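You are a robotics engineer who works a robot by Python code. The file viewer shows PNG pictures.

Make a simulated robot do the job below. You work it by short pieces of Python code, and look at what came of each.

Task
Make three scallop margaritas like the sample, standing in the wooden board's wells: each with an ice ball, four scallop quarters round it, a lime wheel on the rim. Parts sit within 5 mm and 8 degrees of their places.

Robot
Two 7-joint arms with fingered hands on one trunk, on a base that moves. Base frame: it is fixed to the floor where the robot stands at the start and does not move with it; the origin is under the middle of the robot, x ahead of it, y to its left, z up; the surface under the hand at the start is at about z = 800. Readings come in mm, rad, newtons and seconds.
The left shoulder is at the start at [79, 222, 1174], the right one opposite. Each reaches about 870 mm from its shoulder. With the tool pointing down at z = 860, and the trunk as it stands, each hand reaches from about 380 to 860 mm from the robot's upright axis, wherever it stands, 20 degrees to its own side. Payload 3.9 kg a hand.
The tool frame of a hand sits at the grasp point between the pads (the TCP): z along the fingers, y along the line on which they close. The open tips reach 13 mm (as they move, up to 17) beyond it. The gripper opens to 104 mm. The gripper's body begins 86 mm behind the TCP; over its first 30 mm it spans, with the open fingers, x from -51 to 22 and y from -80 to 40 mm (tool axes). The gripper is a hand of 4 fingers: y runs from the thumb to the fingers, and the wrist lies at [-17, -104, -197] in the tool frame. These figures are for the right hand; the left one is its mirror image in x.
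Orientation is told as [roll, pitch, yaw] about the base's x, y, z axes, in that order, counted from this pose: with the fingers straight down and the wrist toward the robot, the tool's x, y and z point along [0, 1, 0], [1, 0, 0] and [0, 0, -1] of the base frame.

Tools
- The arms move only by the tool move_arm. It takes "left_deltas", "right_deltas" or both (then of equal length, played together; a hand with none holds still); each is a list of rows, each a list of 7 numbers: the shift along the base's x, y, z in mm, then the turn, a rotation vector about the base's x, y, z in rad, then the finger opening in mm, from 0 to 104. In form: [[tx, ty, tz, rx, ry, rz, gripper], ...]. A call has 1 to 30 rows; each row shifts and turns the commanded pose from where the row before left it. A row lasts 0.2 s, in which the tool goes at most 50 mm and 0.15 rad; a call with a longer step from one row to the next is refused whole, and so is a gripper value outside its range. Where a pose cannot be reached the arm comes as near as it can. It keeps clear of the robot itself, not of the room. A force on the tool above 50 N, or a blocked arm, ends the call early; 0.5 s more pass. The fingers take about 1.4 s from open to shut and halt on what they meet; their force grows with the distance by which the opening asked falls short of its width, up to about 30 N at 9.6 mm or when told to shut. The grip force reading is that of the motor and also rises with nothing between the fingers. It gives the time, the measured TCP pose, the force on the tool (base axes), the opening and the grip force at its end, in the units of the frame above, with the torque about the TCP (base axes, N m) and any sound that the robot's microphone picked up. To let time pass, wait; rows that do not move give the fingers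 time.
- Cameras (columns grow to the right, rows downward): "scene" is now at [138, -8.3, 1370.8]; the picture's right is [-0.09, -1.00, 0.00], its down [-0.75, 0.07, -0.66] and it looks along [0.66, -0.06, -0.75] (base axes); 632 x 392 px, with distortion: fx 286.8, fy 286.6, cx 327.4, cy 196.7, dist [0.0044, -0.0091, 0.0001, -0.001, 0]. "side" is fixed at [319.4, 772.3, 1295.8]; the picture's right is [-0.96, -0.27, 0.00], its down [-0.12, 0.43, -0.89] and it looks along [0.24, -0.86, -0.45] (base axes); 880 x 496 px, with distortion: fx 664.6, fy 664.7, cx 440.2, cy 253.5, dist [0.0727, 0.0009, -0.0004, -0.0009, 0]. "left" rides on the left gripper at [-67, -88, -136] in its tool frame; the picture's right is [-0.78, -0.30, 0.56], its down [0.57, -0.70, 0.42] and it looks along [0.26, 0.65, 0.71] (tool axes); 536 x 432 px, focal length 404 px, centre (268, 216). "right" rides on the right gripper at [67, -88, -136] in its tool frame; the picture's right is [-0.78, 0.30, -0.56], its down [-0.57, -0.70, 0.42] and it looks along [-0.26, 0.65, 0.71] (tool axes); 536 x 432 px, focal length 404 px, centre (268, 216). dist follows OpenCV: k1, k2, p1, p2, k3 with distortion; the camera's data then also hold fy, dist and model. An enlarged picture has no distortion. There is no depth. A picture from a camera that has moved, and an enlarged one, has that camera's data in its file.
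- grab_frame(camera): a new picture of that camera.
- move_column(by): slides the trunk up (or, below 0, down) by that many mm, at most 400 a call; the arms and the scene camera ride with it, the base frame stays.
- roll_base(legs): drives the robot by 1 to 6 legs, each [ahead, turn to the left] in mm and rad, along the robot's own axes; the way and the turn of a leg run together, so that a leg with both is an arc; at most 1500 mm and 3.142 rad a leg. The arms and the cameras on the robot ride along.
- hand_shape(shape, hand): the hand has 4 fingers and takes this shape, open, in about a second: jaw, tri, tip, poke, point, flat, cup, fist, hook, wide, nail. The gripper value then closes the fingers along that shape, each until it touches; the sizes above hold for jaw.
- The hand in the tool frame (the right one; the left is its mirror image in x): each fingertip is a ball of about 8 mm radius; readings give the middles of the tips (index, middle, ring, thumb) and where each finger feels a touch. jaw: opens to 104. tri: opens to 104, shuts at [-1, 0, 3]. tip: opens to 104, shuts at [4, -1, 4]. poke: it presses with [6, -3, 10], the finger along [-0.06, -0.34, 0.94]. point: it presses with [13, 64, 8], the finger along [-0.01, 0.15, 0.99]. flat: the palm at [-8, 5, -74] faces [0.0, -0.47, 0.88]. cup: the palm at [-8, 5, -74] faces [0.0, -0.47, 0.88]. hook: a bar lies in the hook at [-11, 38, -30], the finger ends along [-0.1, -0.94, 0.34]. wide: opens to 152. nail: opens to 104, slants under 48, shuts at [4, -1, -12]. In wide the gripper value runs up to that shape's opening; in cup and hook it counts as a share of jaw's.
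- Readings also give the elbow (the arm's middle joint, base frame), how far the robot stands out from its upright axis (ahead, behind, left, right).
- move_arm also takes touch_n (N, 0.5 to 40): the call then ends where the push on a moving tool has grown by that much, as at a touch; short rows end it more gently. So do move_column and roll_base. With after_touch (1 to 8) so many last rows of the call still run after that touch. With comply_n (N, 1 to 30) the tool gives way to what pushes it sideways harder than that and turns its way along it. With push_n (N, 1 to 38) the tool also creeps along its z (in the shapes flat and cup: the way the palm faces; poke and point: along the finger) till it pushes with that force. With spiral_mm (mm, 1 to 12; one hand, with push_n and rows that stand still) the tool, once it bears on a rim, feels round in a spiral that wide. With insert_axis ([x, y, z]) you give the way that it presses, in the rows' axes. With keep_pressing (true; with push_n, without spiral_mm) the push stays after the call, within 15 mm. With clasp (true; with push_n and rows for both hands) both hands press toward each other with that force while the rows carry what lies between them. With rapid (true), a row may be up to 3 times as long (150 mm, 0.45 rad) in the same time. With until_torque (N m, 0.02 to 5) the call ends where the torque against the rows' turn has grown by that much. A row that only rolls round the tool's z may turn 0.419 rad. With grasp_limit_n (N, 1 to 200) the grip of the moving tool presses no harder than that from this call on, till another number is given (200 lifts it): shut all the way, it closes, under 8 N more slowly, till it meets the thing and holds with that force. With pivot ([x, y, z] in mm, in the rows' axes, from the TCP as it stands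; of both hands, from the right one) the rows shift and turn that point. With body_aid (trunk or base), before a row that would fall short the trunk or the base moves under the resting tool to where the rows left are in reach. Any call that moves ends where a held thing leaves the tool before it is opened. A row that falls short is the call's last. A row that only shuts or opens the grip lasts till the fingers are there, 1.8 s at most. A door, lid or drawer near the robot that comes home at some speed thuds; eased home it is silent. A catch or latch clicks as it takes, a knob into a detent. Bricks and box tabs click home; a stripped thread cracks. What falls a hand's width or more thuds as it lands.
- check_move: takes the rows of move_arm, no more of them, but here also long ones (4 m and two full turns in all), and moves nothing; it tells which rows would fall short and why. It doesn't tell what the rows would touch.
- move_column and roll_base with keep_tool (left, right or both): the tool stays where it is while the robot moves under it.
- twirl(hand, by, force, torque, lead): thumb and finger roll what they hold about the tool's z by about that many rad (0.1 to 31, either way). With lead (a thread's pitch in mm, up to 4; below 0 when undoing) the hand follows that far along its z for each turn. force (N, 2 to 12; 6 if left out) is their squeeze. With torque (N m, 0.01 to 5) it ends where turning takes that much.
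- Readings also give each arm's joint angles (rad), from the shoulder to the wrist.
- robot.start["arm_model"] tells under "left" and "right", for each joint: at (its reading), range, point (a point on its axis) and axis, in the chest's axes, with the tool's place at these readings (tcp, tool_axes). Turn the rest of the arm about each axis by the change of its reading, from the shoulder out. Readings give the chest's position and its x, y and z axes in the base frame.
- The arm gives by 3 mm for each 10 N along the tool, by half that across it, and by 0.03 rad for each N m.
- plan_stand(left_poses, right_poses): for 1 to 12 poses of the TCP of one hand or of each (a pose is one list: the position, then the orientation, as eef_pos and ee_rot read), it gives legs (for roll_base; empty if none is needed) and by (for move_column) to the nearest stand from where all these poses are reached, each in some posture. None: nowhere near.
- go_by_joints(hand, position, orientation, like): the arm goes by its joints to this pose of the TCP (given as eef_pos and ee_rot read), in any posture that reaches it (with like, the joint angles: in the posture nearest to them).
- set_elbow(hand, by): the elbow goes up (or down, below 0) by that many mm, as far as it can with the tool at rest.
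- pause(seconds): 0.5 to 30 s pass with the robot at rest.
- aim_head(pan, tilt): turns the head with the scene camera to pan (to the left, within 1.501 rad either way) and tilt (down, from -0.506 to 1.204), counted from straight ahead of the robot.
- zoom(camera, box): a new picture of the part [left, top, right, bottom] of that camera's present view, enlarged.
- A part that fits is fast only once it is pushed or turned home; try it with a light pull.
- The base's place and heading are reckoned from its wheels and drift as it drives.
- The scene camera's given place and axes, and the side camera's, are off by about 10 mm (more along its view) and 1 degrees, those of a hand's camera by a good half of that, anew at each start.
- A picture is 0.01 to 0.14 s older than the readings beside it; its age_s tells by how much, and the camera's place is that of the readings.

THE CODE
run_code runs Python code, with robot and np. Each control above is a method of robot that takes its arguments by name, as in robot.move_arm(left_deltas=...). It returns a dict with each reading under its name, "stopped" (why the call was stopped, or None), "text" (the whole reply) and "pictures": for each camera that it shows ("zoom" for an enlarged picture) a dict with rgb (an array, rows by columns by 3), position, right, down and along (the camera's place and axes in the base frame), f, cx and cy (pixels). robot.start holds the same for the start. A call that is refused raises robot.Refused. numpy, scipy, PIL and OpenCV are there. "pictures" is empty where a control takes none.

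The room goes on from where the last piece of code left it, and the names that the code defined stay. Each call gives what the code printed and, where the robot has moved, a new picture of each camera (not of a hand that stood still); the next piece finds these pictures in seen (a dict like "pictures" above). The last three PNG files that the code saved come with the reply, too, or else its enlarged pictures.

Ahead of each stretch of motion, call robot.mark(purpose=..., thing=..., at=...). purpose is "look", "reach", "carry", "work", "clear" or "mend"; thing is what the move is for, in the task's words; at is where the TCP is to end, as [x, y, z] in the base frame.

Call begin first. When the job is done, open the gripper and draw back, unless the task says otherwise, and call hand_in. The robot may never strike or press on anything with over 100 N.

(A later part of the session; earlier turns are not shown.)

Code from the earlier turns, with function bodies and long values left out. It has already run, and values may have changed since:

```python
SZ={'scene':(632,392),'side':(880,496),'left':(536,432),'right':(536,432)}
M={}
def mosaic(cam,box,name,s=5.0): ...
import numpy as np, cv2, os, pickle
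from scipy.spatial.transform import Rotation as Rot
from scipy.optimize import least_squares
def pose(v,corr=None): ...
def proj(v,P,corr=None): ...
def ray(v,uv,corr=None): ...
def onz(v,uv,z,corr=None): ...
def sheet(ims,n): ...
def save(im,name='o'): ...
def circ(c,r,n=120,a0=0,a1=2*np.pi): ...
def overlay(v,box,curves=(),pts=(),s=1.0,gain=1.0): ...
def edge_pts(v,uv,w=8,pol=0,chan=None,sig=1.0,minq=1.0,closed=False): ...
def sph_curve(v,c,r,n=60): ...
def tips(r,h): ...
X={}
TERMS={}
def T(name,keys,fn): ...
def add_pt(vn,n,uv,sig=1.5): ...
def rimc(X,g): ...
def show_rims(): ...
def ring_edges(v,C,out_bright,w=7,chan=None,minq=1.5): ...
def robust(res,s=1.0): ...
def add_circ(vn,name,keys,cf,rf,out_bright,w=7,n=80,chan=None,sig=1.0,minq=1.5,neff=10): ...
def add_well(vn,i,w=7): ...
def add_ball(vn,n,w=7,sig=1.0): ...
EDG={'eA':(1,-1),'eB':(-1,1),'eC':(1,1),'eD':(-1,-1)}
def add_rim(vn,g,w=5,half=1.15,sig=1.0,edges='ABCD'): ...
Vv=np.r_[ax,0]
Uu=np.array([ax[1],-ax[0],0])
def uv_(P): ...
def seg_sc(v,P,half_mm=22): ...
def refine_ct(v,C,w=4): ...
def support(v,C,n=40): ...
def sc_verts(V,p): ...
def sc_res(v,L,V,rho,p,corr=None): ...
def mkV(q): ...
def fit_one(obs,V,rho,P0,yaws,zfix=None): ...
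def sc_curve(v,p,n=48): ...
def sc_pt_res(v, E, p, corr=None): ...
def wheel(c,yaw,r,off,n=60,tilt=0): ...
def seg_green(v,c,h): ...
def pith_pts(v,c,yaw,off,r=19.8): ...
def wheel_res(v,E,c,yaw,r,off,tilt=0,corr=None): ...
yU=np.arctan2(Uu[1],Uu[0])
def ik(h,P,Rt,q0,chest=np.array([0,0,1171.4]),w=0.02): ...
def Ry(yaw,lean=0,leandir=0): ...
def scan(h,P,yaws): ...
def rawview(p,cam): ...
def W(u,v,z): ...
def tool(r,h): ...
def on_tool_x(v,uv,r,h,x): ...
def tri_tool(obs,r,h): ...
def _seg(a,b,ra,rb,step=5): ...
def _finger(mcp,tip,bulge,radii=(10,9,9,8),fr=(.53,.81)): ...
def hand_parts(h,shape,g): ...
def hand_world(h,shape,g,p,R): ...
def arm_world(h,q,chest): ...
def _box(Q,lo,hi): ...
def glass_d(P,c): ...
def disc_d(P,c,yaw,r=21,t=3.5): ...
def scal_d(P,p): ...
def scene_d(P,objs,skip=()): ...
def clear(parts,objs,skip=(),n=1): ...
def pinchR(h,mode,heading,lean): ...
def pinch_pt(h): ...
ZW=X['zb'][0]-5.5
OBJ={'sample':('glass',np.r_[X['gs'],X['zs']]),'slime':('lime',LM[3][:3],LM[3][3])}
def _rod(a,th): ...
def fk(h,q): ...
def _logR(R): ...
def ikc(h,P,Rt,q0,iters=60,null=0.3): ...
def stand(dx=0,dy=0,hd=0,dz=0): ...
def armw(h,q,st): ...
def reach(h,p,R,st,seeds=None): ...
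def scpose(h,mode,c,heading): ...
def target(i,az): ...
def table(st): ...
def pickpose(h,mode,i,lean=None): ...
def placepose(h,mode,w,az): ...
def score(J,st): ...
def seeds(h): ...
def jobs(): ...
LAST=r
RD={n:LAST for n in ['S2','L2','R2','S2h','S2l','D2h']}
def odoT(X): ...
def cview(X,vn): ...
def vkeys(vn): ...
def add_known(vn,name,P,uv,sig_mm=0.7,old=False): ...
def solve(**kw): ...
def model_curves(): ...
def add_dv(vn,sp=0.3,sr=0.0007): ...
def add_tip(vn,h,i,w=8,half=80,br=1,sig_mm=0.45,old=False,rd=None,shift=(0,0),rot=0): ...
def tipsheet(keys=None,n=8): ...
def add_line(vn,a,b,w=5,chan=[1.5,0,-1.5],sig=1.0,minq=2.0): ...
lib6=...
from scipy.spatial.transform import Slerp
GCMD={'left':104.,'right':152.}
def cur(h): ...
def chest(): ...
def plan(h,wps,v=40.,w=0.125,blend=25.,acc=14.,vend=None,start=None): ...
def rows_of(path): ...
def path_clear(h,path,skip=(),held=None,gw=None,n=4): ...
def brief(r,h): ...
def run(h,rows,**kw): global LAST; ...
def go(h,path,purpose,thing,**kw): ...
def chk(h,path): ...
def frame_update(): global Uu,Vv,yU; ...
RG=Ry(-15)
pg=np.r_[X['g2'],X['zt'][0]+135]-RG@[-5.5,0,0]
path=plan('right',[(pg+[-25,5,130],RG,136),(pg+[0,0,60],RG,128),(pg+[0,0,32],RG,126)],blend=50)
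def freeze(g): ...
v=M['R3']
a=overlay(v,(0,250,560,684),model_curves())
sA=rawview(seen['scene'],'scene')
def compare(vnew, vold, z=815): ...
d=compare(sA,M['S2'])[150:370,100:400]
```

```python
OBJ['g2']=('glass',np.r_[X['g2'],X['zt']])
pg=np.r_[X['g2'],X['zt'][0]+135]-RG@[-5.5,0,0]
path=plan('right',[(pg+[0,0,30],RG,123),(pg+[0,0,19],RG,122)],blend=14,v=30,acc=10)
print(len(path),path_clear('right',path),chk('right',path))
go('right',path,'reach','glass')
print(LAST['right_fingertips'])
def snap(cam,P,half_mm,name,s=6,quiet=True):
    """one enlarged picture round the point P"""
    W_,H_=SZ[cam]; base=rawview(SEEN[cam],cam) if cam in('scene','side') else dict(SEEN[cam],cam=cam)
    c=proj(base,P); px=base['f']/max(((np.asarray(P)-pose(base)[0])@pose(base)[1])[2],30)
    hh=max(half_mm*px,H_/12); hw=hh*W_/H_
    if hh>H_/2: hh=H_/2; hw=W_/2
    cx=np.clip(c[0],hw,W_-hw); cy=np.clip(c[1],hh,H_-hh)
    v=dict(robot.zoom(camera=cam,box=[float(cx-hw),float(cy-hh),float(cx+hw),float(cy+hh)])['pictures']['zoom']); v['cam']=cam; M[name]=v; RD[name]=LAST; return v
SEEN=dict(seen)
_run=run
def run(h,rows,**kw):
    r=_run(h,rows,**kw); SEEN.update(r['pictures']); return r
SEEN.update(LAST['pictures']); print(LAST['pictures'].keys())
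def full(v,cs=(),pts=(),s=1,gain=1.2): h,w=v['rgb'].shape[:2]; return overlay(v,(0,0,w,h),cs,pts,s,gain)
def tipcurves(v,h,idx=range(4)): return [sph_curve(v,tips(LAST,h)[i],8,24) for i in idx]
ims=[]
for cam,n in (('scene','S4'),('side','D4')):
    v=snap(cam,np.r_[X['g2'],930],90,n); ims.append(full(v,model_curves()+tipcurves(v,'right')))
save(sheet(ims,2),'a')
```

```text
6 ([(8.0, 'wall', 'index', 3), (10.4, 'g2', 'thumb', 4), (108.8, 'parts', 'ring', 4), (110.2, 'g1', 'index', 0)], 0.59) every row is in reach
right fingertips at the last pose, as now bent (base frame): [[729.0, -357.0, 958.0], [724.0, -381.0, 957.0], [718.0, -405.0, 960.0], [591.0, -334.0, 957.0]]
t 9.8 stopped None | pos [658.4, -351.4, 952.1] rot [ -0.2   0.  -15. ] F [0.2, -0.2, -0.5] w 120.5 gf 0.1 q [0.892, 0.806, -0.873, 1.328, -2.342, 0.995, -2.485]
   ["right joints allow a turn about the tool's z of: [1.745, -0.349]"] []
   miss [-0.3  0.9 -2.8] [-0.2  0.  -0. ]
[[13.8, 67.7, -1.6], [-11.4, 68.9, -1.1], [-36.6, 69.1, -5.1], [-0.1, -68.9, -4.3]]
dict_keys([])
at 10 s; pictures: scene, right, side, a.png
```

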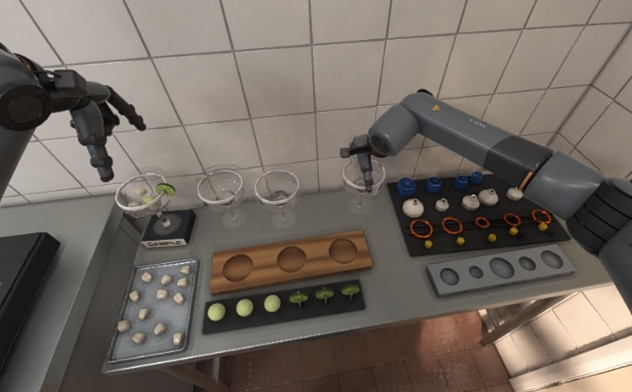

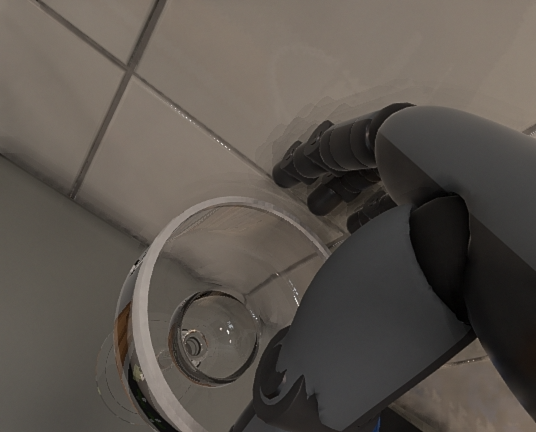

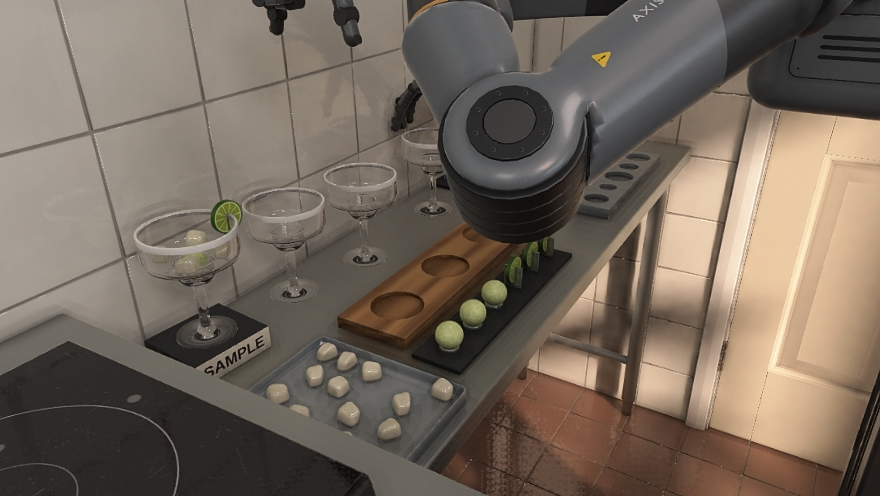

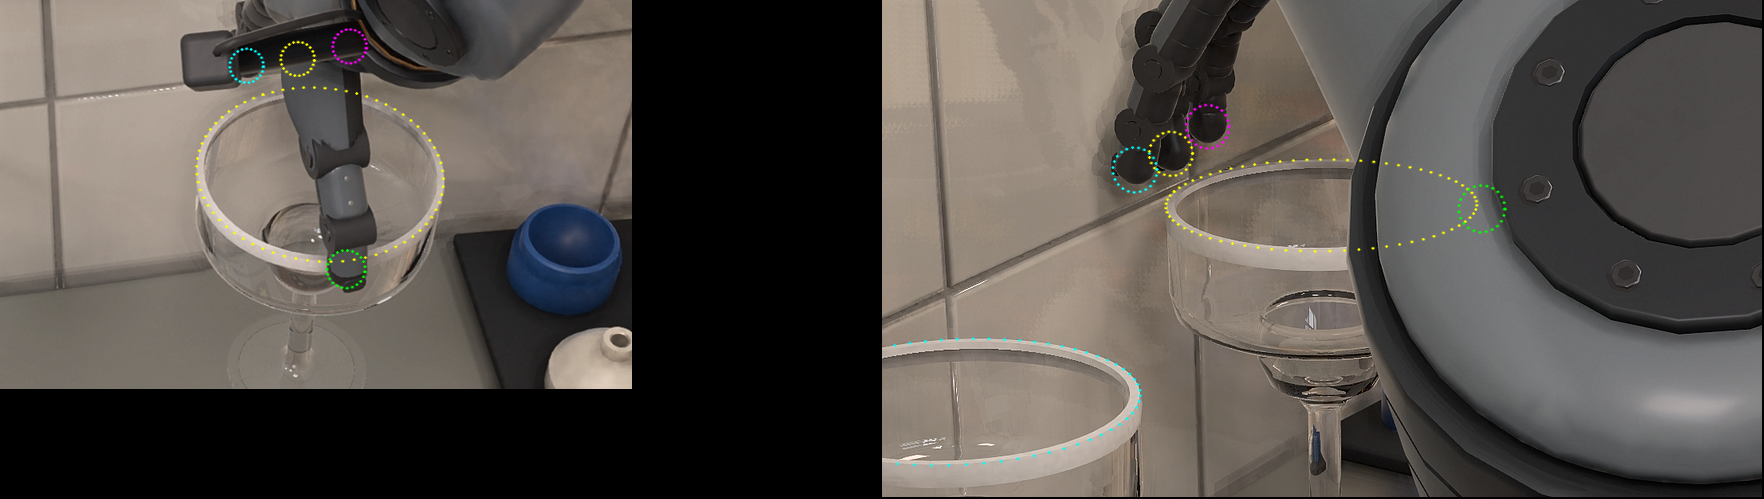

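```python
# nominal hand camera pose from the tool pose
HC={}
for h in ('left','right'):
    p,R=tool(robot.start,h); t,Rc=pose(dict(robot.start['pictures'][h],cam=h),np.zeros(6)); HC[h]=(R.T@(t-p),R.T@Rc)
def nominal(cam):
    if cam in HC:
        p,R=cur(cam); Rc=R@HC[cam][1]; return dict(position=p+R@HC[cam][0],right=Rc[:,0],down=Rc[:,1],along=Rc[:,2],f=403.5,cx=268.,cy=216.,cam=cam)
    return dict(seen[cam] if cam in seen else robot.start['pictures'][cam],cam=cam)
def snap(cam,P,half_mm,name):
    W_,H_=SZ[cam]; base=nominal(cam)
    c=proj(base,P); px=base['f']/max(((np.asarray(P)-pose(base)[0])@pose(base)[1])[2],30)
    hh=min(max(half_mm*px,H_/12),H_/2); hw=hh*W_/H_
    cx=np.clip(c[0],hw,W_-hw); cy=np.clip(c[1],hh,H_-hh)
    v=dict(robot.zoom(camera=cam,box=[float(cx-hw),float(cy-hh),float(cx+hw),float(cy+hh)])['pictures']['zoom']); v['cam']=cam; M[name]=v; RD[name]=LAST; return v
run=_run
mosaic('right',[100,130,380,432],'R4',2); RD['R4']=LAST; add_dv('R4')
for rep in range(2):
    print(add_rim('R4','g2',8 if rep==0 else 4,half=1.4)); solve(verbose=False)
solve(show=['g2','zt'])
p,R=cur('right'); print('glass in tool',(np.r_[X['g2'],X['zt'][0]+145]-p)@R)
pg=np.r_[X['g2'],X['zt'][0]+134]-RG@[-5.5,0,0]
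path=plan('right',[(pg,RG,122)],v=8,acc=5)
go('right',path,'reach','glass',touch_n=3)
r=run('right',[[0,0,0,0,0,0,90]],grasp_limit_n=12); print(r['right_fingertips'],[l for l in r['text'].split('\n') if 'touch' in l])
```

```text
R4 (604, 561, 3) 4 807.0 336.0 172.0
[19, 35, 20, 27]
[20, 35, 21, 25]
cost 125.18366804801082 it 3
scene [-6.3   0.01 14.79] [-1.06  0.3   1.34] sd [0.63 0.56 0.73] [0.05 0.06 0.04]
side [ 2.13 -7.09 -1.89] [-0.19 -0.62 -0.09] sd [1.09 0.55 1.11] [0.02 0.05 0.05]
left [-2.11 -2.43  5.63] [-0.56 -0.01 -0.14] sd [0.64 0.62 0.68] [0.1  0.08 0.07]
right [ 3.1  -0.71  4.06] [0.12 0.02 0.37] sd [0.48 0.39 0.58] [0.07 0.07 0.06]
g2 [ 657.06 -357.21] [0.41 0.41]
zt [800.89] [0.48]
big []
glass in tool [-5.93  0.21  6.23]
t 11.6 stopped None | pos [659.1, -353.3, 937.4] rot [  0.4  -0.1 -14.9] F [-0.2, -0.1, 0.1] w 120.5 gf 0.0 q [0.876, 0.791, -0.883, 1.3, -2.351, 0.955, -2.485]
   ["right joints allow a turn about the tool's z of: [1.745, -0.349]"] []
   miss [ 0.6 -1.4  2.5] [ 0.4 -0.2  0.1]
t 12.8 stopped None | pos [658.2, -353.0, 937.1] rot [  0.3   0.2 -15. ] F [-0.6, 0.3, 3.0] w 123.3 gf 5.0 q [0.878, 0.791, -0.883, 1.299, -2.346, 0.96, -2.489]
   ["right joints allow a turn about the tool's z of: [1.745, -0.349]"] ['right_touch: [[11.1, 52.4, -7.4], -, -, [0.1, -56.7, -6.5]]']
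[[12.4, 59.9, 1.9], [-10.8, 61.7, 1.7], [-35.3, 57.0, 0.0], [-0.2, -66.8, -1.4]] ['right_touch: [[11.1, 52.4, -7.4], -, -, [0.1, -56.7, -6.5]]']
at 13 s; pictures: scene, right, side, 139_zoom.png, 140_zoom.png, 141_zoom.png
```

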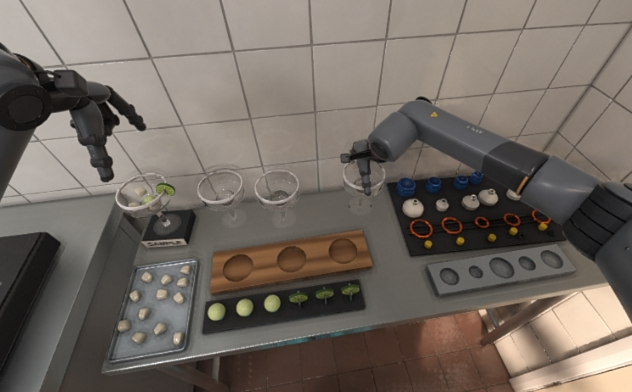

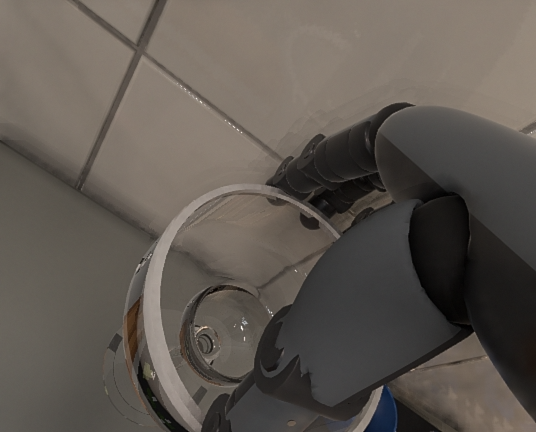

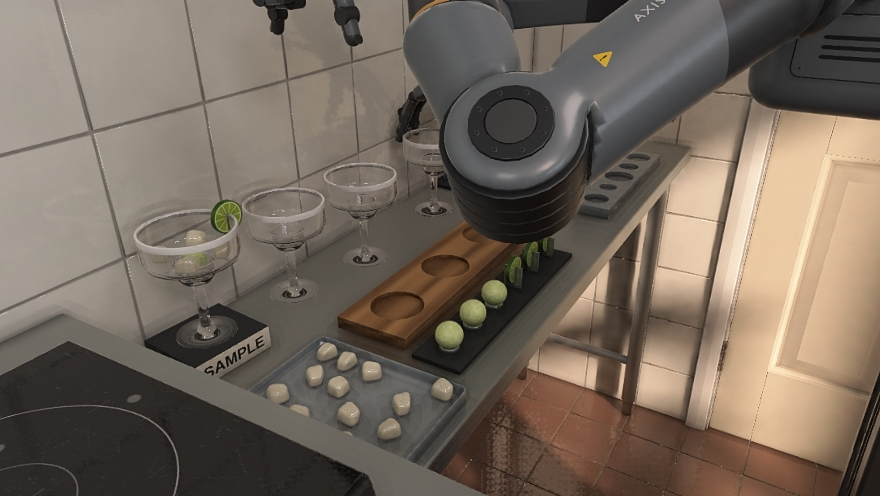

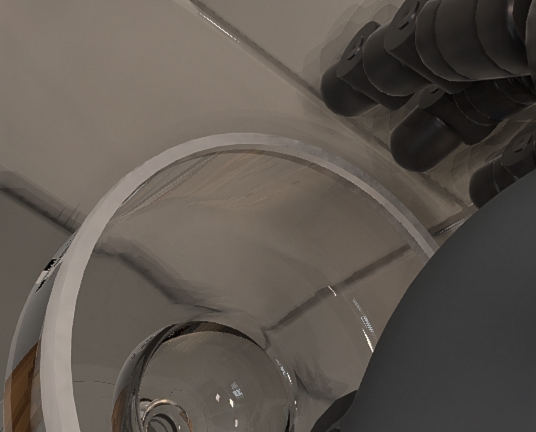

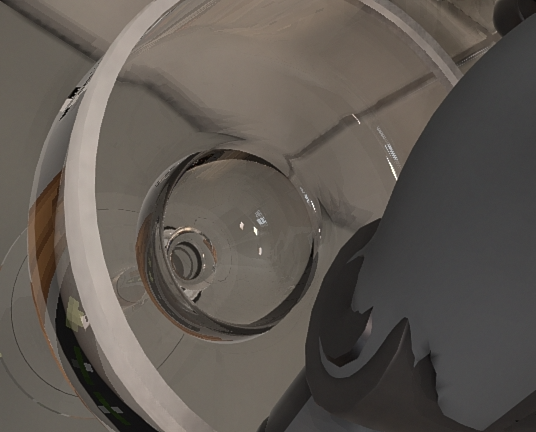

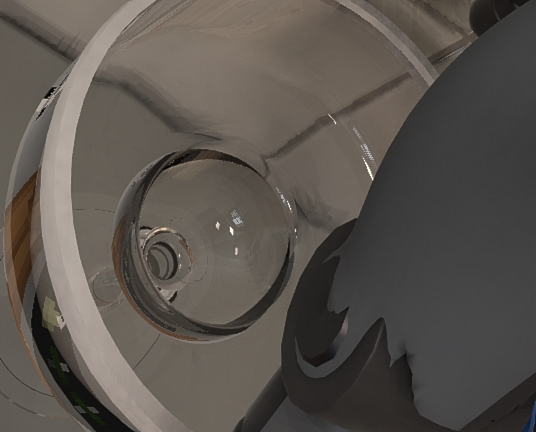

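```python
def touches(r,h): print('   tips',r[h+'_fingertips'],[l for l in r['text'].split('\n') if l.startswith(h+'_touch')])
robot.mark(purpose='carry',thing='glass',at=[float(x) for x in np.r_[X['w2'],948]])
r=run('right',[[0,0,0,0,0,0,90],[0,0,2,0,0,0,90],[0,0,4,0,0,0,90],[0,0,4,0,0,0,90],[0,0,0,0,0,0,90],[0,0,0,0,0,0,90]]); touches(r,'right')
ims=[]
for cam,n in (('scene','S5'),('side','D5')):
    v=snap(cam,np.r_[X['g2'],885],100,n); ims.append(full(v,[circ(np.r_[X['g2'],X['zt'][0]+z],r_,50) for z,r_ in ((145.3,56),(2,35.5))]))
save(sheet(ims,2),'a')
```

```text
t 15.0 stopped None | pos [659.8, -352.3, 946.7] rot [  0.4  -0.1 -15. ] F [0.9, 0.6, 2.2] w 118.8 gf 11.8 q [0.888, 0.801, -0.88, 1.314, -2.337, 0.976, -2.487]
   ["right joints allow a turn about the tool's z of: [1.745, -0.349]"] ['right_touch: [[11.1, 49.7, 1.8], [-10.9, 52.8, 2.7], -, [-1.6, -57.4, 3.2]]']
   tips [[12.0, 56.2, 2.9], [-10.7, 59.5, 2.9], [-35.3, 57.0, 0.0], [0.1, -60.9, -0.6]] ['right_touch: [[11.1, 49.7, 1.8], [-10.9, 52.8, 2.7], -, [-1.6, -57.4, 3.2]]']
at 15 s; pictures: scene, right, side, a.png
```

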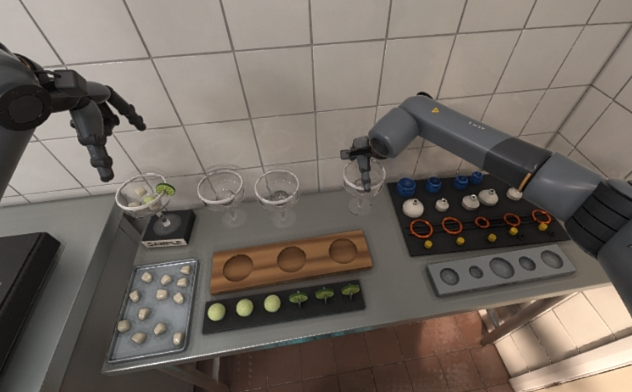

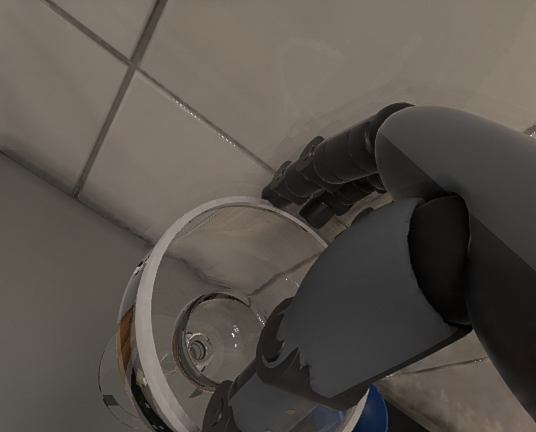

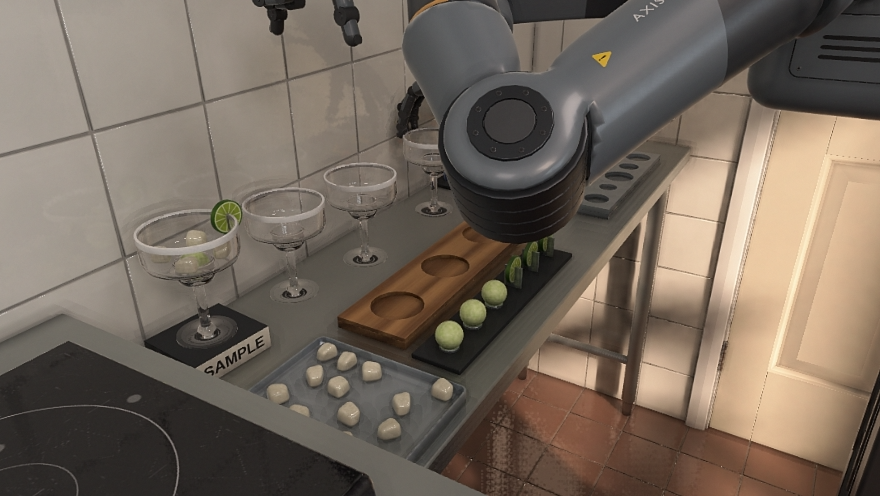

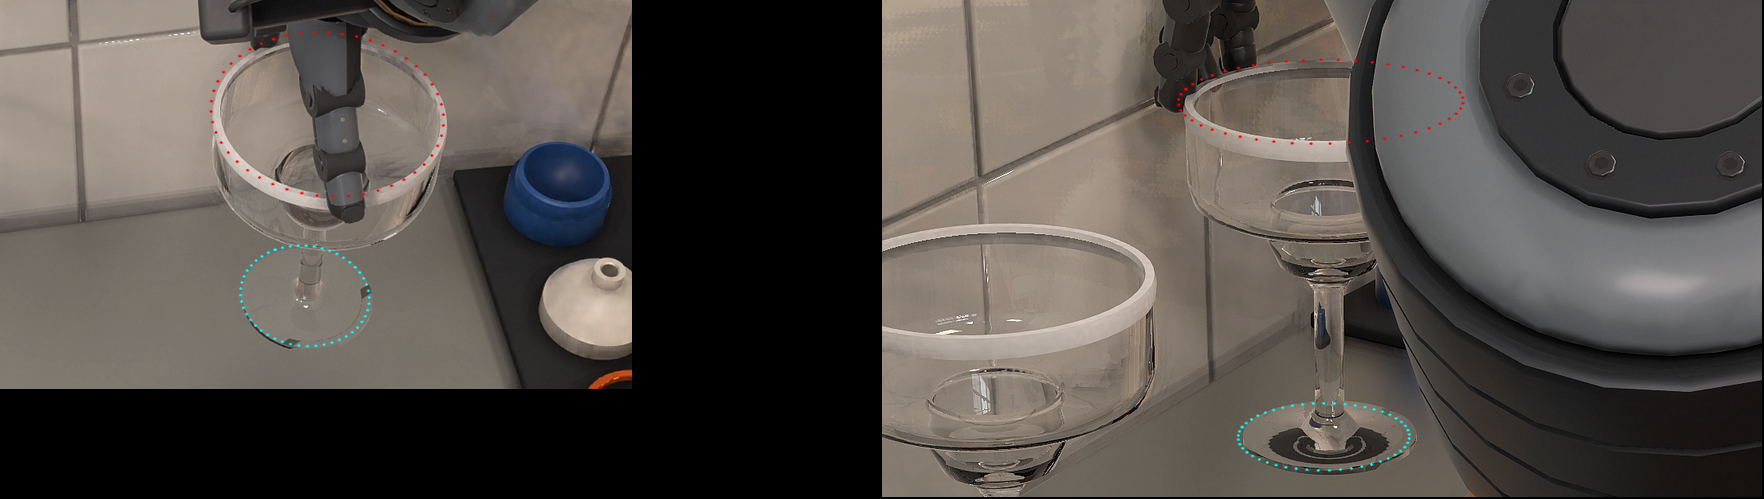

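```python
p,R=cur('right'); GCMD['right']=120.
robot.mark(purpose='mend',thing='glass',at=[float(x) for x in p+[0,0,16]])
r=run('right',[[0,0,0,0,0,0,120]])
def rimpose(h,c,zbase,yaw,pitch=12,dz=0):
    R=Ry(yaw,pitch,yaw+180); sx=1 if h=='right' else -1
    P=np.r_[c[:2],zbase+124.5+dz]+Ry(yaw)@[6*sx,-54,0]
    return P-R@[0,-.5,3.5],R
p1,R1=rimpose('right',X['g2'],X['zt'][0],-15,dz=36)
path=plan('right',[(p+[0,0,18],R,116),(p1+[0,0,3],R1,30),(p1,R1,24)],v=12,acc=8,blend=8)
print(len(path),path_clear('right',path[2:]),chk('right',path))
go('right',path,'mend','glass'); touches(LAST,'right')
ims=[]
for cam,n in (('scene','S6'),('right','R6'),('side','D6')):
    v=snap(cam,np.r_[X['g2'],935],100,n); ims.append(full(v,[circ(np.r_[X['g2'],X['zt'][0]+z],r_,50) for z,r_ in ((145.3,56),(2,35.5))]+tipcurves(v,'right')))
save(sheet(ims,3),'a')
```

```text
t 15.7 stopped None | pos [659.7, -353.0, 946.1] rot [  0.4  -0.1 -15. ] F [0.0, 1.0, 0.6] w 124.7 gf 4.3 q [0.887, 0.801, -0.88, 1.314, -2.339, 0.974, -2.485]
   ["right joints allow a turn about the tool's z of: [1.745, -0.349]"] ['right_touch: [[10.6, 50.3, 2.4], -, -, [-0.6, -56.8, 2.1]]']
9 ([(8.7, 'g2', 'thumb', 0), (19.7, 'wall', 'index', 0), (112.2, 'parts', 'ring', 0), (132.4, 'board', 'thumb', 5)], 0.31) every row is in reach
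right fingertips at the last pose, as now bent (base frame): [[663.0, -340.0, 975.0], [661.0, -363.0, 975.0], [650.0, -385.0, 978.0], [544.0, -320.0, 954.0]]
t 17.8 stopped None | pos [605.0, -335.1, 965.3] rot [ -0.2 -12.1 -15. ] F [-0.1, 0.1, -0.3] w 31.6 gf 2.2 q [0.712, 0.981, -0.84, 1.768, -2.648, 0.977, -2.162]
   ["right joints allow a turn about the tool's z of: [6.109, -0.524]"] []
   miss [-1.2  2.3  0.4] [-0.2 -0.1 -0. ]
   tips [[9.1, 19.4, 4.6], [-11.6, 19.4, 4.3], [-30.7, 21.1, -0.1], [-0.1, -30.1, 2.1]] []
at 18 s; pictures: scene, right, side
```

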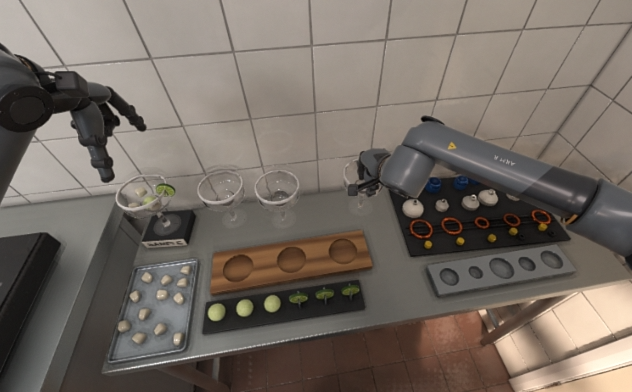

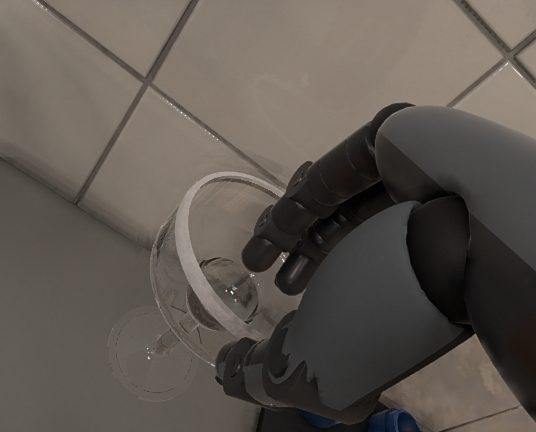

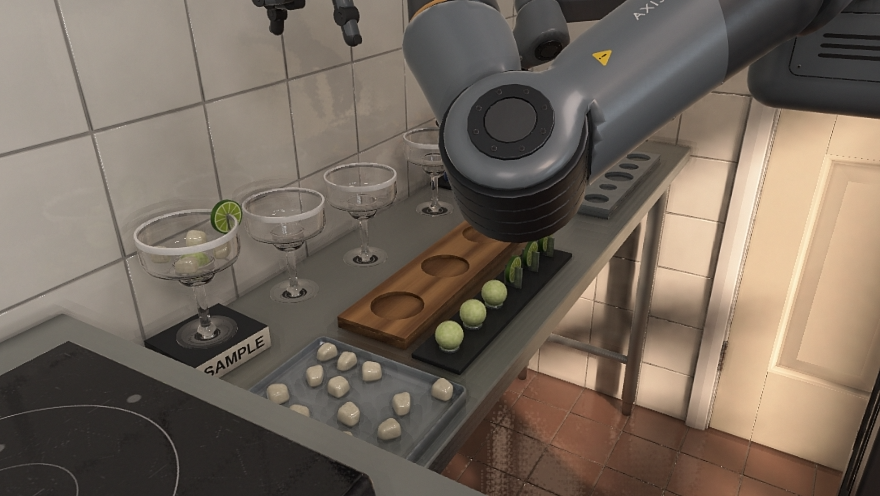

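```python
print([n for n in M][-5:])
ims=[]
for cam,n in (('scene','S6'),('right','R6'),('side','D6')):
    v=M[n] if n in M else snap(cam,np.r_[X['g2'],935],100,n); ims.append(full(v,[circ(np.r_[X['g2'],X['zt'][0]+z],r_,50) for z,r_ in ((145.3,56),(2,35.5))]+tipcurves(v,'right')))
save(sheet(ims,3),'b')
```

```text
['S5', 'D5', 'S6', 'R6', 'D6']
at 18 s; pictures: none, as the robot has not moved
```

```python
save(ims[0],'a'); save(ims[1],'b'); save(ims[2],'c')
```

```text
at 18 s; pictures: a.png, b.png, c.png
```

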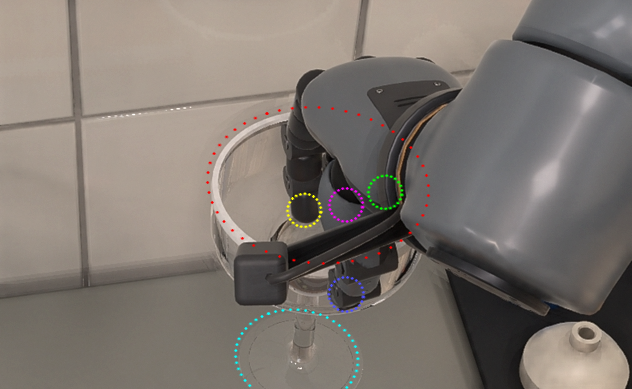

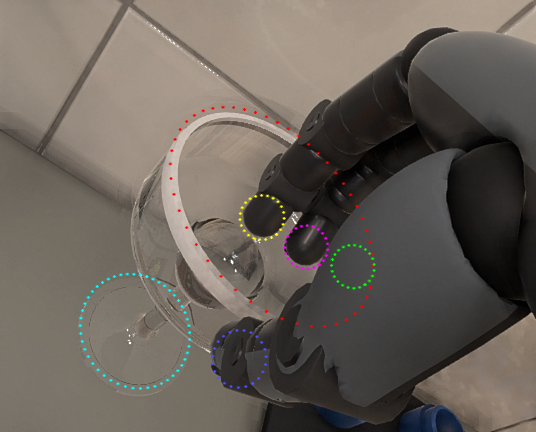

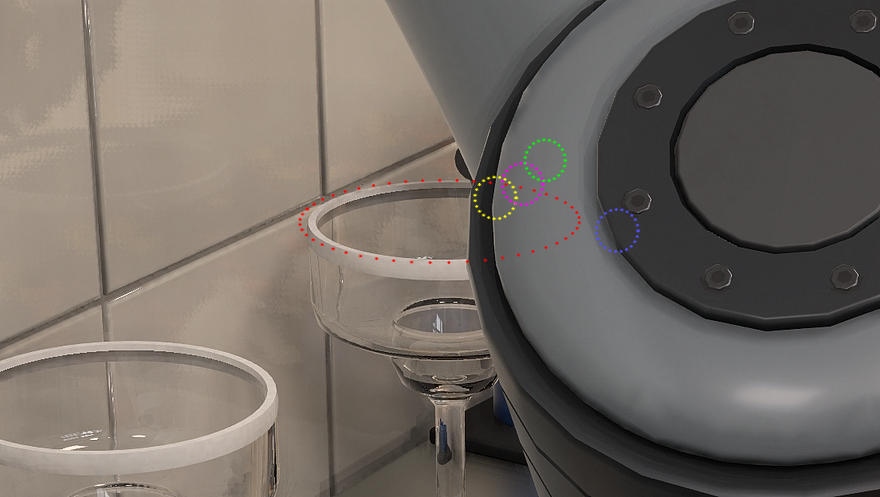

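```python
lib7=r'''
def gl_R(p): return Rot.from_rotvec([p[3],p[4],0]).as_matrix()
def gl_pts(p,r,h,a):
    """p: rim centre xyz and tilt vector; circle of radius r, h above the foot"""
    return p[:3]+np.stack([r*np.cos(a),r*np.sin(a),0*a+h-145.3],-1)@gl_R(p).T
def gl_res(v,E,p,r,h):
    Rg=gl_R(p); t,d=ray(v,E); t=(t-p[:3])@Rg; d=d@Rg; P=t+d*((h-145.3-t[2])/d[:,2])[:,None]; a=np.arctan2(P[:,1],P[:,0])
    f=lambda a:proj(v,gl_pts(p,r,h,a))
    for it in range(2):
        q=f(a); Tn=(f(a+1e-3)-q)/1e-3; a=a+np.clip(((E-q)*Tn).sum(1)/(Tn*Tn).sum(1),-.3,.3)
    q=f(a); Tn=f(a+1e-3)-q; Tn/=np.linalg.norm(Tn,axis=1,keepdims=True)
    return ((E-q)[:,0]*Tn[:,1]-(E-q)[:,1]*Tn[:,0])*np.linalg.norm(p[:3]-pose(v)[0])/v['f']
def locate_glass(views,p0,free=(0,1),foot=False,wmm=(5,2.5,1.2),extra=()):
    p=np.array(p0,float); free=list(free)
    for w in wmm:
        obs=list(extra)
        for v in views:
            t=pose(v)[0]; az=np.arctan2(p[1]-t[1],p[0]-t[0]); px=v['f']/np.linalg.norm(p[:3]-t)
            for e,(side,br) in EDG.items():
                a=az+(0 if side>0 else np.pi)+np.linspace(-1.3,1.3,50); uv=proj(v,gl_pts(p,X[e][0],X[e][1],a))
                Tn=np.gradient(uv,axis=0); N=np.stack([Tn[:,1],-Tn[:,0]],1); sg=np.sign(((uv-proj(v,gl_pts(p,0,X[e][1],a[:1])))*N).sum())
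                E=edge_pts(v,uv,max(w*px,2.5),int(sg*br),minq=2.0)
                if len(E)>5: obs.append((v,E,X[e][0],X[e][1]))
            if foot:
                uv=proj(v,gl_pts(p,35.3,1.5,np.linspace(0,6.28,90))); E=edge_pts(v,uv,max(w*px*.6,2),0,minq=.8)
                if len(E)>5: obs.append((v,E,35.3,1.5))
        def f(x):
            q=p.copy(); q[free]=x; return np.concatenate([gl_res(v,E,q,r,h) for v,E,r,h in obs])
        s=least_squares(f,p[free],loss='cauchy',f_scale=.25*max(1,w/2),x_scale=np.array([1,1,1,.01,.01])[free]); p[free]=s.x
    return p,int((np.abs(s.fun)<.5).sum()),len(s.fun)
def gl_curves(p): 
    a=np.linspace(0,6.283,60); return [gl_pts(p,55.9,145.3,a),gl_pts(p,35.3,1.5,a[::2])]
'''
open('lib7.py','w').write(lib7); exec(lib7)
freeze('g2')
p0=np.r_[X['g2']-3*Uu[:2],X['zt'][0]+145.3,0,0]
for vs in (['S6'],['R6'],['D6'],['S6','R6','D6']):
    pp,n,m=locate_glass([M[a] for a in vs],p0); print(vs,pp,n,m)
X['g2']=pp[:2].copy(); OBJ['g2']=('glass',np.r_[X['g2'],X['zt']])
p1,R1=rimpose('right',X['g2'],X['zt'][0],-15)
p,R=cur('right')
path=plan('right',[(np.r_[p1[:2],p[2]-8],R1,24),(p1,R1,22)],v=12,acc=6,blend=6)
go('right',path,'mend','glass'); touches(LAST,'right')
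v=snap('right',np.r_[X['g2'],935],100,'R7'); save(full(v,gl_curves(pp)+tipcurves(v,'right')),'a')
```

```text
['S6'] [ 653.97 -358.27  946.19    0.      0.  ] 64 82
['R6'] [ 653.52 -357.64  946.19    0.      0.  ] 100 108
['D6'] [ 653.94 -357.76  946.19    0.      0.  ] 97 105
['S6', 'R6', 'D6'] [ 653.69 -357.67  946.19    0.      0.  ] 235 296
t 19.4 stopped None | pos [602.8, -339.9, 929.4] rot [ -0.2 -12.  -15. ] F [-0.4, 0.2, 0.2] w 24.3 gf 0.1 q [0.675, 0.951, -0.873, 1.717, -2.714, 0.918, -2.136]
   ["right joints allow a turn about the tool's z of: [5.934, -0.524]"] []
   miss [-0.  -2.1  0.5] [-0.2  0.  -0. ]
   tips [[7.7, 18.8, 2.7], [-11.4, 19.8, 4.1], [-31.2, 18.6, -0.2], [-0.3, -20.7, 2.8]] []
at 19 s; pictures: scene, right, side, a.png
```

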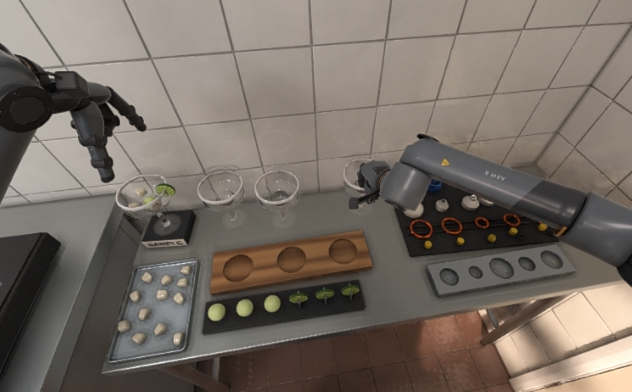

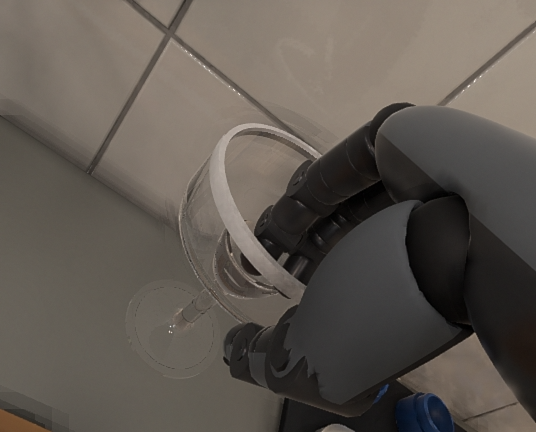

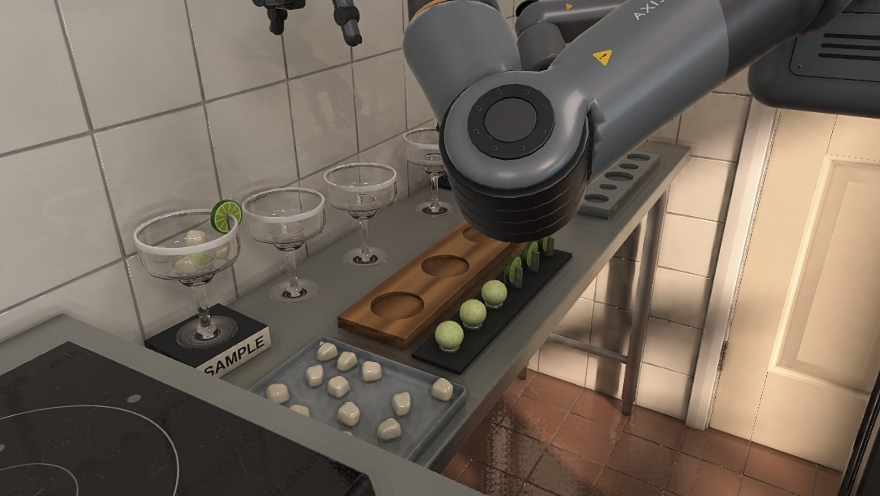

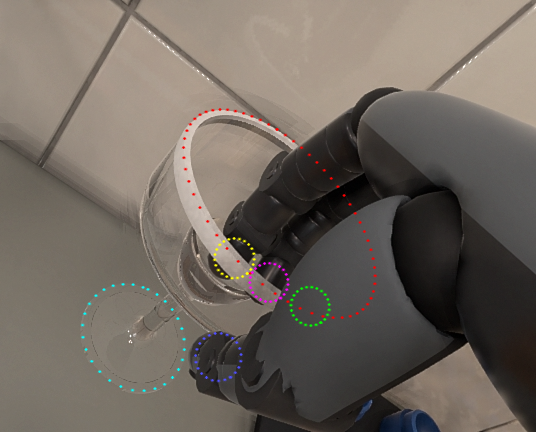

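```python
for yaw in (-15,-35,0):
    p2,R2_=rimpose('right',X['w2'],ZW,yaw,dz=10); p,R=cur('right')
    path=plan('right',[(p+[0,0,35],R,0),(p2+[0,0,12],R2_,0),(p2,R2_,0)],v=25); print(yaw,chk('right',path)[:150].split('\n')[0],reach('right',p2,R2_,chest(),[np.array(LAST['right_joint angles'])]))
robot.mark(purpose='reach',thing='glass',at=[float(x) for x in p])
r=run('right',[[0,0,0,0,0,0,0],[0,0,0,0,0,0,0],[0,0,0,0,0,0,0]],grasp_limit_n=20); touches(r,'right'); print(r['right_wrist_torque'])
vs=[snap(cam,np.r_[X['g2'],890],110,n) for cam,n in (('scene','S8'),('right','R8'),('side','D8'))]
pq,n,m=locate_glass(vs,pp,free=range(5),foot=True); print(pq[:3],np.degrees(pq[3:]),n,m)
for v,n in zip(vs,'abc'): save(full(v,gl_curves(pq)),n)
```

```text
-15 every row is in reach (array([ 1.52,  0.94, -1.84,  2.21, -2.73,  1.23, -1.17]), np.float64(1.423279872669593e-05), 0.13432917360095908)
-35 every row is in reach (array([ 1.84,  0.53, -2.07,  2.  , -2.31,  1.33, -0.71]), np.float64(7.842450527996421e-07), 0.4998013337940801)
0 every row is in reach (array([ 0.76,  1.19, -1.13,  2.25, -2.78,  0.97, -1.91]), np.float64(6.873214916206245e-07), 0.07755539643203901)
t 22.2 stopped None | pos [603.3, -340.0, 929.0] rot [ -0.2 -12.  -15. ] F [0.4, -0.9, 0.5] w 0.1 gf 20.1 q [0.675, 0.949, -0.874, 1.716, -2.714, 0.916, -2.138]
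   ["right joints allow a turn about the tool's z of: [5.934, -0.524]"] ['right_touch: [[8.0, 1.9, 2.1], [-11.8, -1.0, 3.4], [-34.7, 8.2, -0.8], [-0.3, -1.4, 2.3]]']
   tips [[6.7, 6.5, 3.1], [-11.1, 4.6, 4.4], [-30.7, 12.9, -0.2], [-0.1, -7.9, 1.4]] ['right_touch: [[8.0, 1.9, 2.1], [-11.8, -1.0, 3.4], [-34.7, 8.2, -0.8], [-0.3, -1.4, 2.3]]']
[0.01, 0.06, 0.01]
[ 651.48 -359.25  945.96] [ 0.13 -0.07] 422 486
at 22 s; pictures: scene, right, side, a.png, b.png, c.png
```

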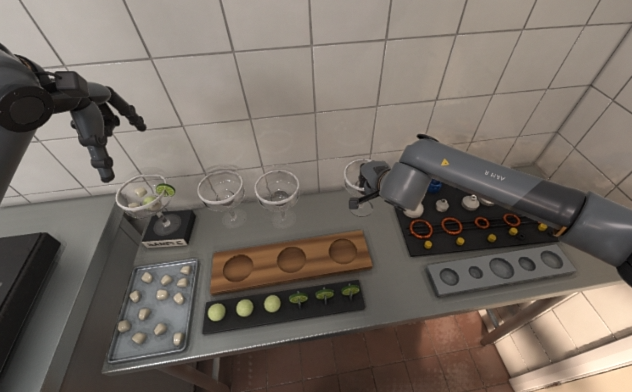

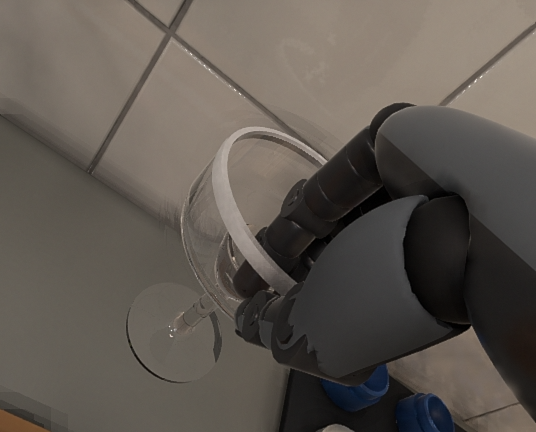

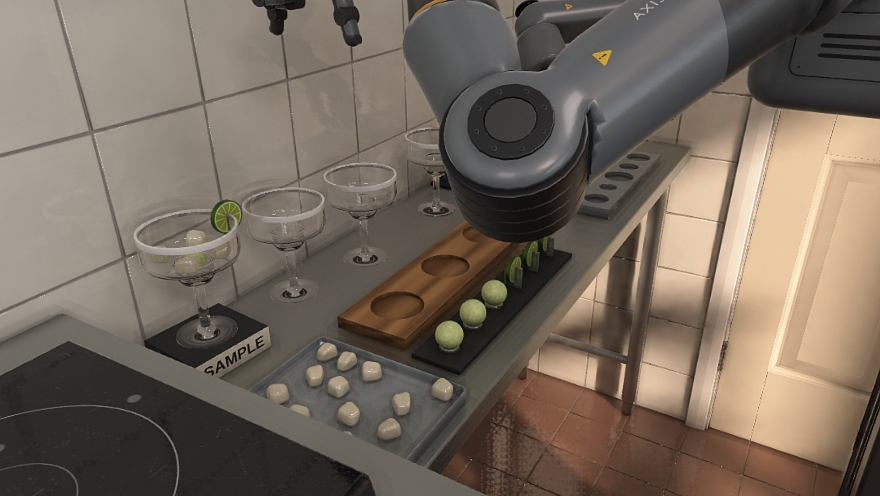

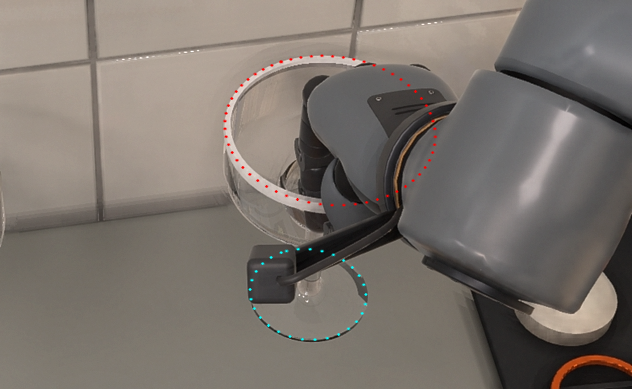

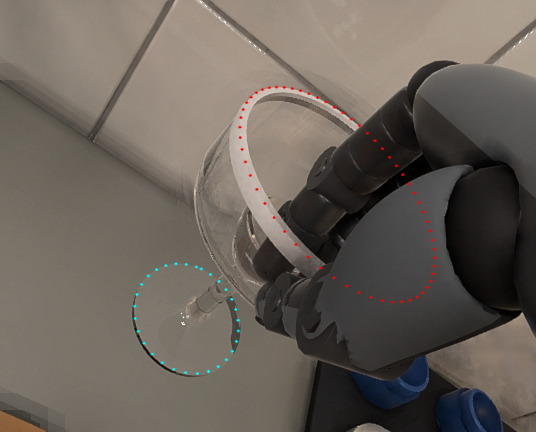

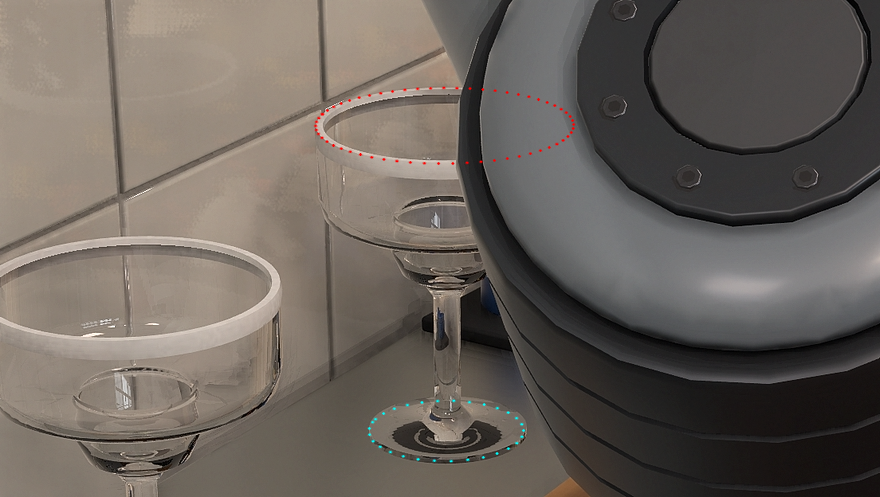

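```python
robot.mark(purpose='carry',thing='glass',at=[float(x) for x in rimpose('right',X['w2'],ZW,-28)[0]])
r=run('right',[[0,0,2,0,0,0,0],[0,0,3,0,0,0,0],[0,0,4,0,0,0,0],[0,0,5,0,0,0,0],[0,0,0,0,0,0,0],[0,0,0,0,0,0,0]]); touches(r,'right'); print(r['right_wrist_torque'])
vs=[snap(cam,np.r_[X['g2'],900],110,n) for cam,n in (('scene','S9'),('right','R9'),('side','D9'))]
pq2,n,m=locate_glass(vs,pq+[0,0,10,0,0],free=range(5),foot=True,wmm=(8,5,2.5,1.2)); print(pq2[:3],np.degrees(pq2[3:]),n,m)
for v,n in zip(vs,'abc'): save(full(v,gl_curves(pq2)),n)
```

```text
t 23.5 stopped None | pos [604.1, -339.8, 943.7] rot [ -0.3 -11.7 -15. ] F [0.3, 0.0, -2.1] w 0.1 gf 20.8 q [0.693, 0.969, -0.864, 1.738, -2.681, 0.939, -2.149]
   ["right joints allow a turn about the tool's z of: [5.934, -0.524]"] ['right_touch: [[7.7, 3.4, 2.5], [-11.7, 0.6, 2.3], [-33.6, 8.1, -2.2], [-1.5, -3.3, 3.7]]']
   tips [[8.0, 6.9, 3.7], [-11.1, 4.6, 4.4], [-30.9, 12.8, -1.4], [-0.1, -7.9, 1.4]] ['right_touch: [[7.7, 3.4, 2.5], [-11.7, 0.6, 2.3], [-33.6, 8.1, -2.2], [-1.5, -3.3, 3.7]]']
[0.05, 0.13, 0.01]
[ 654.1  -362.87  952.33] [3.08 7.84] 295 479
at 24 s; pictures: scene, right, side, a.png, b.png, c.png
```

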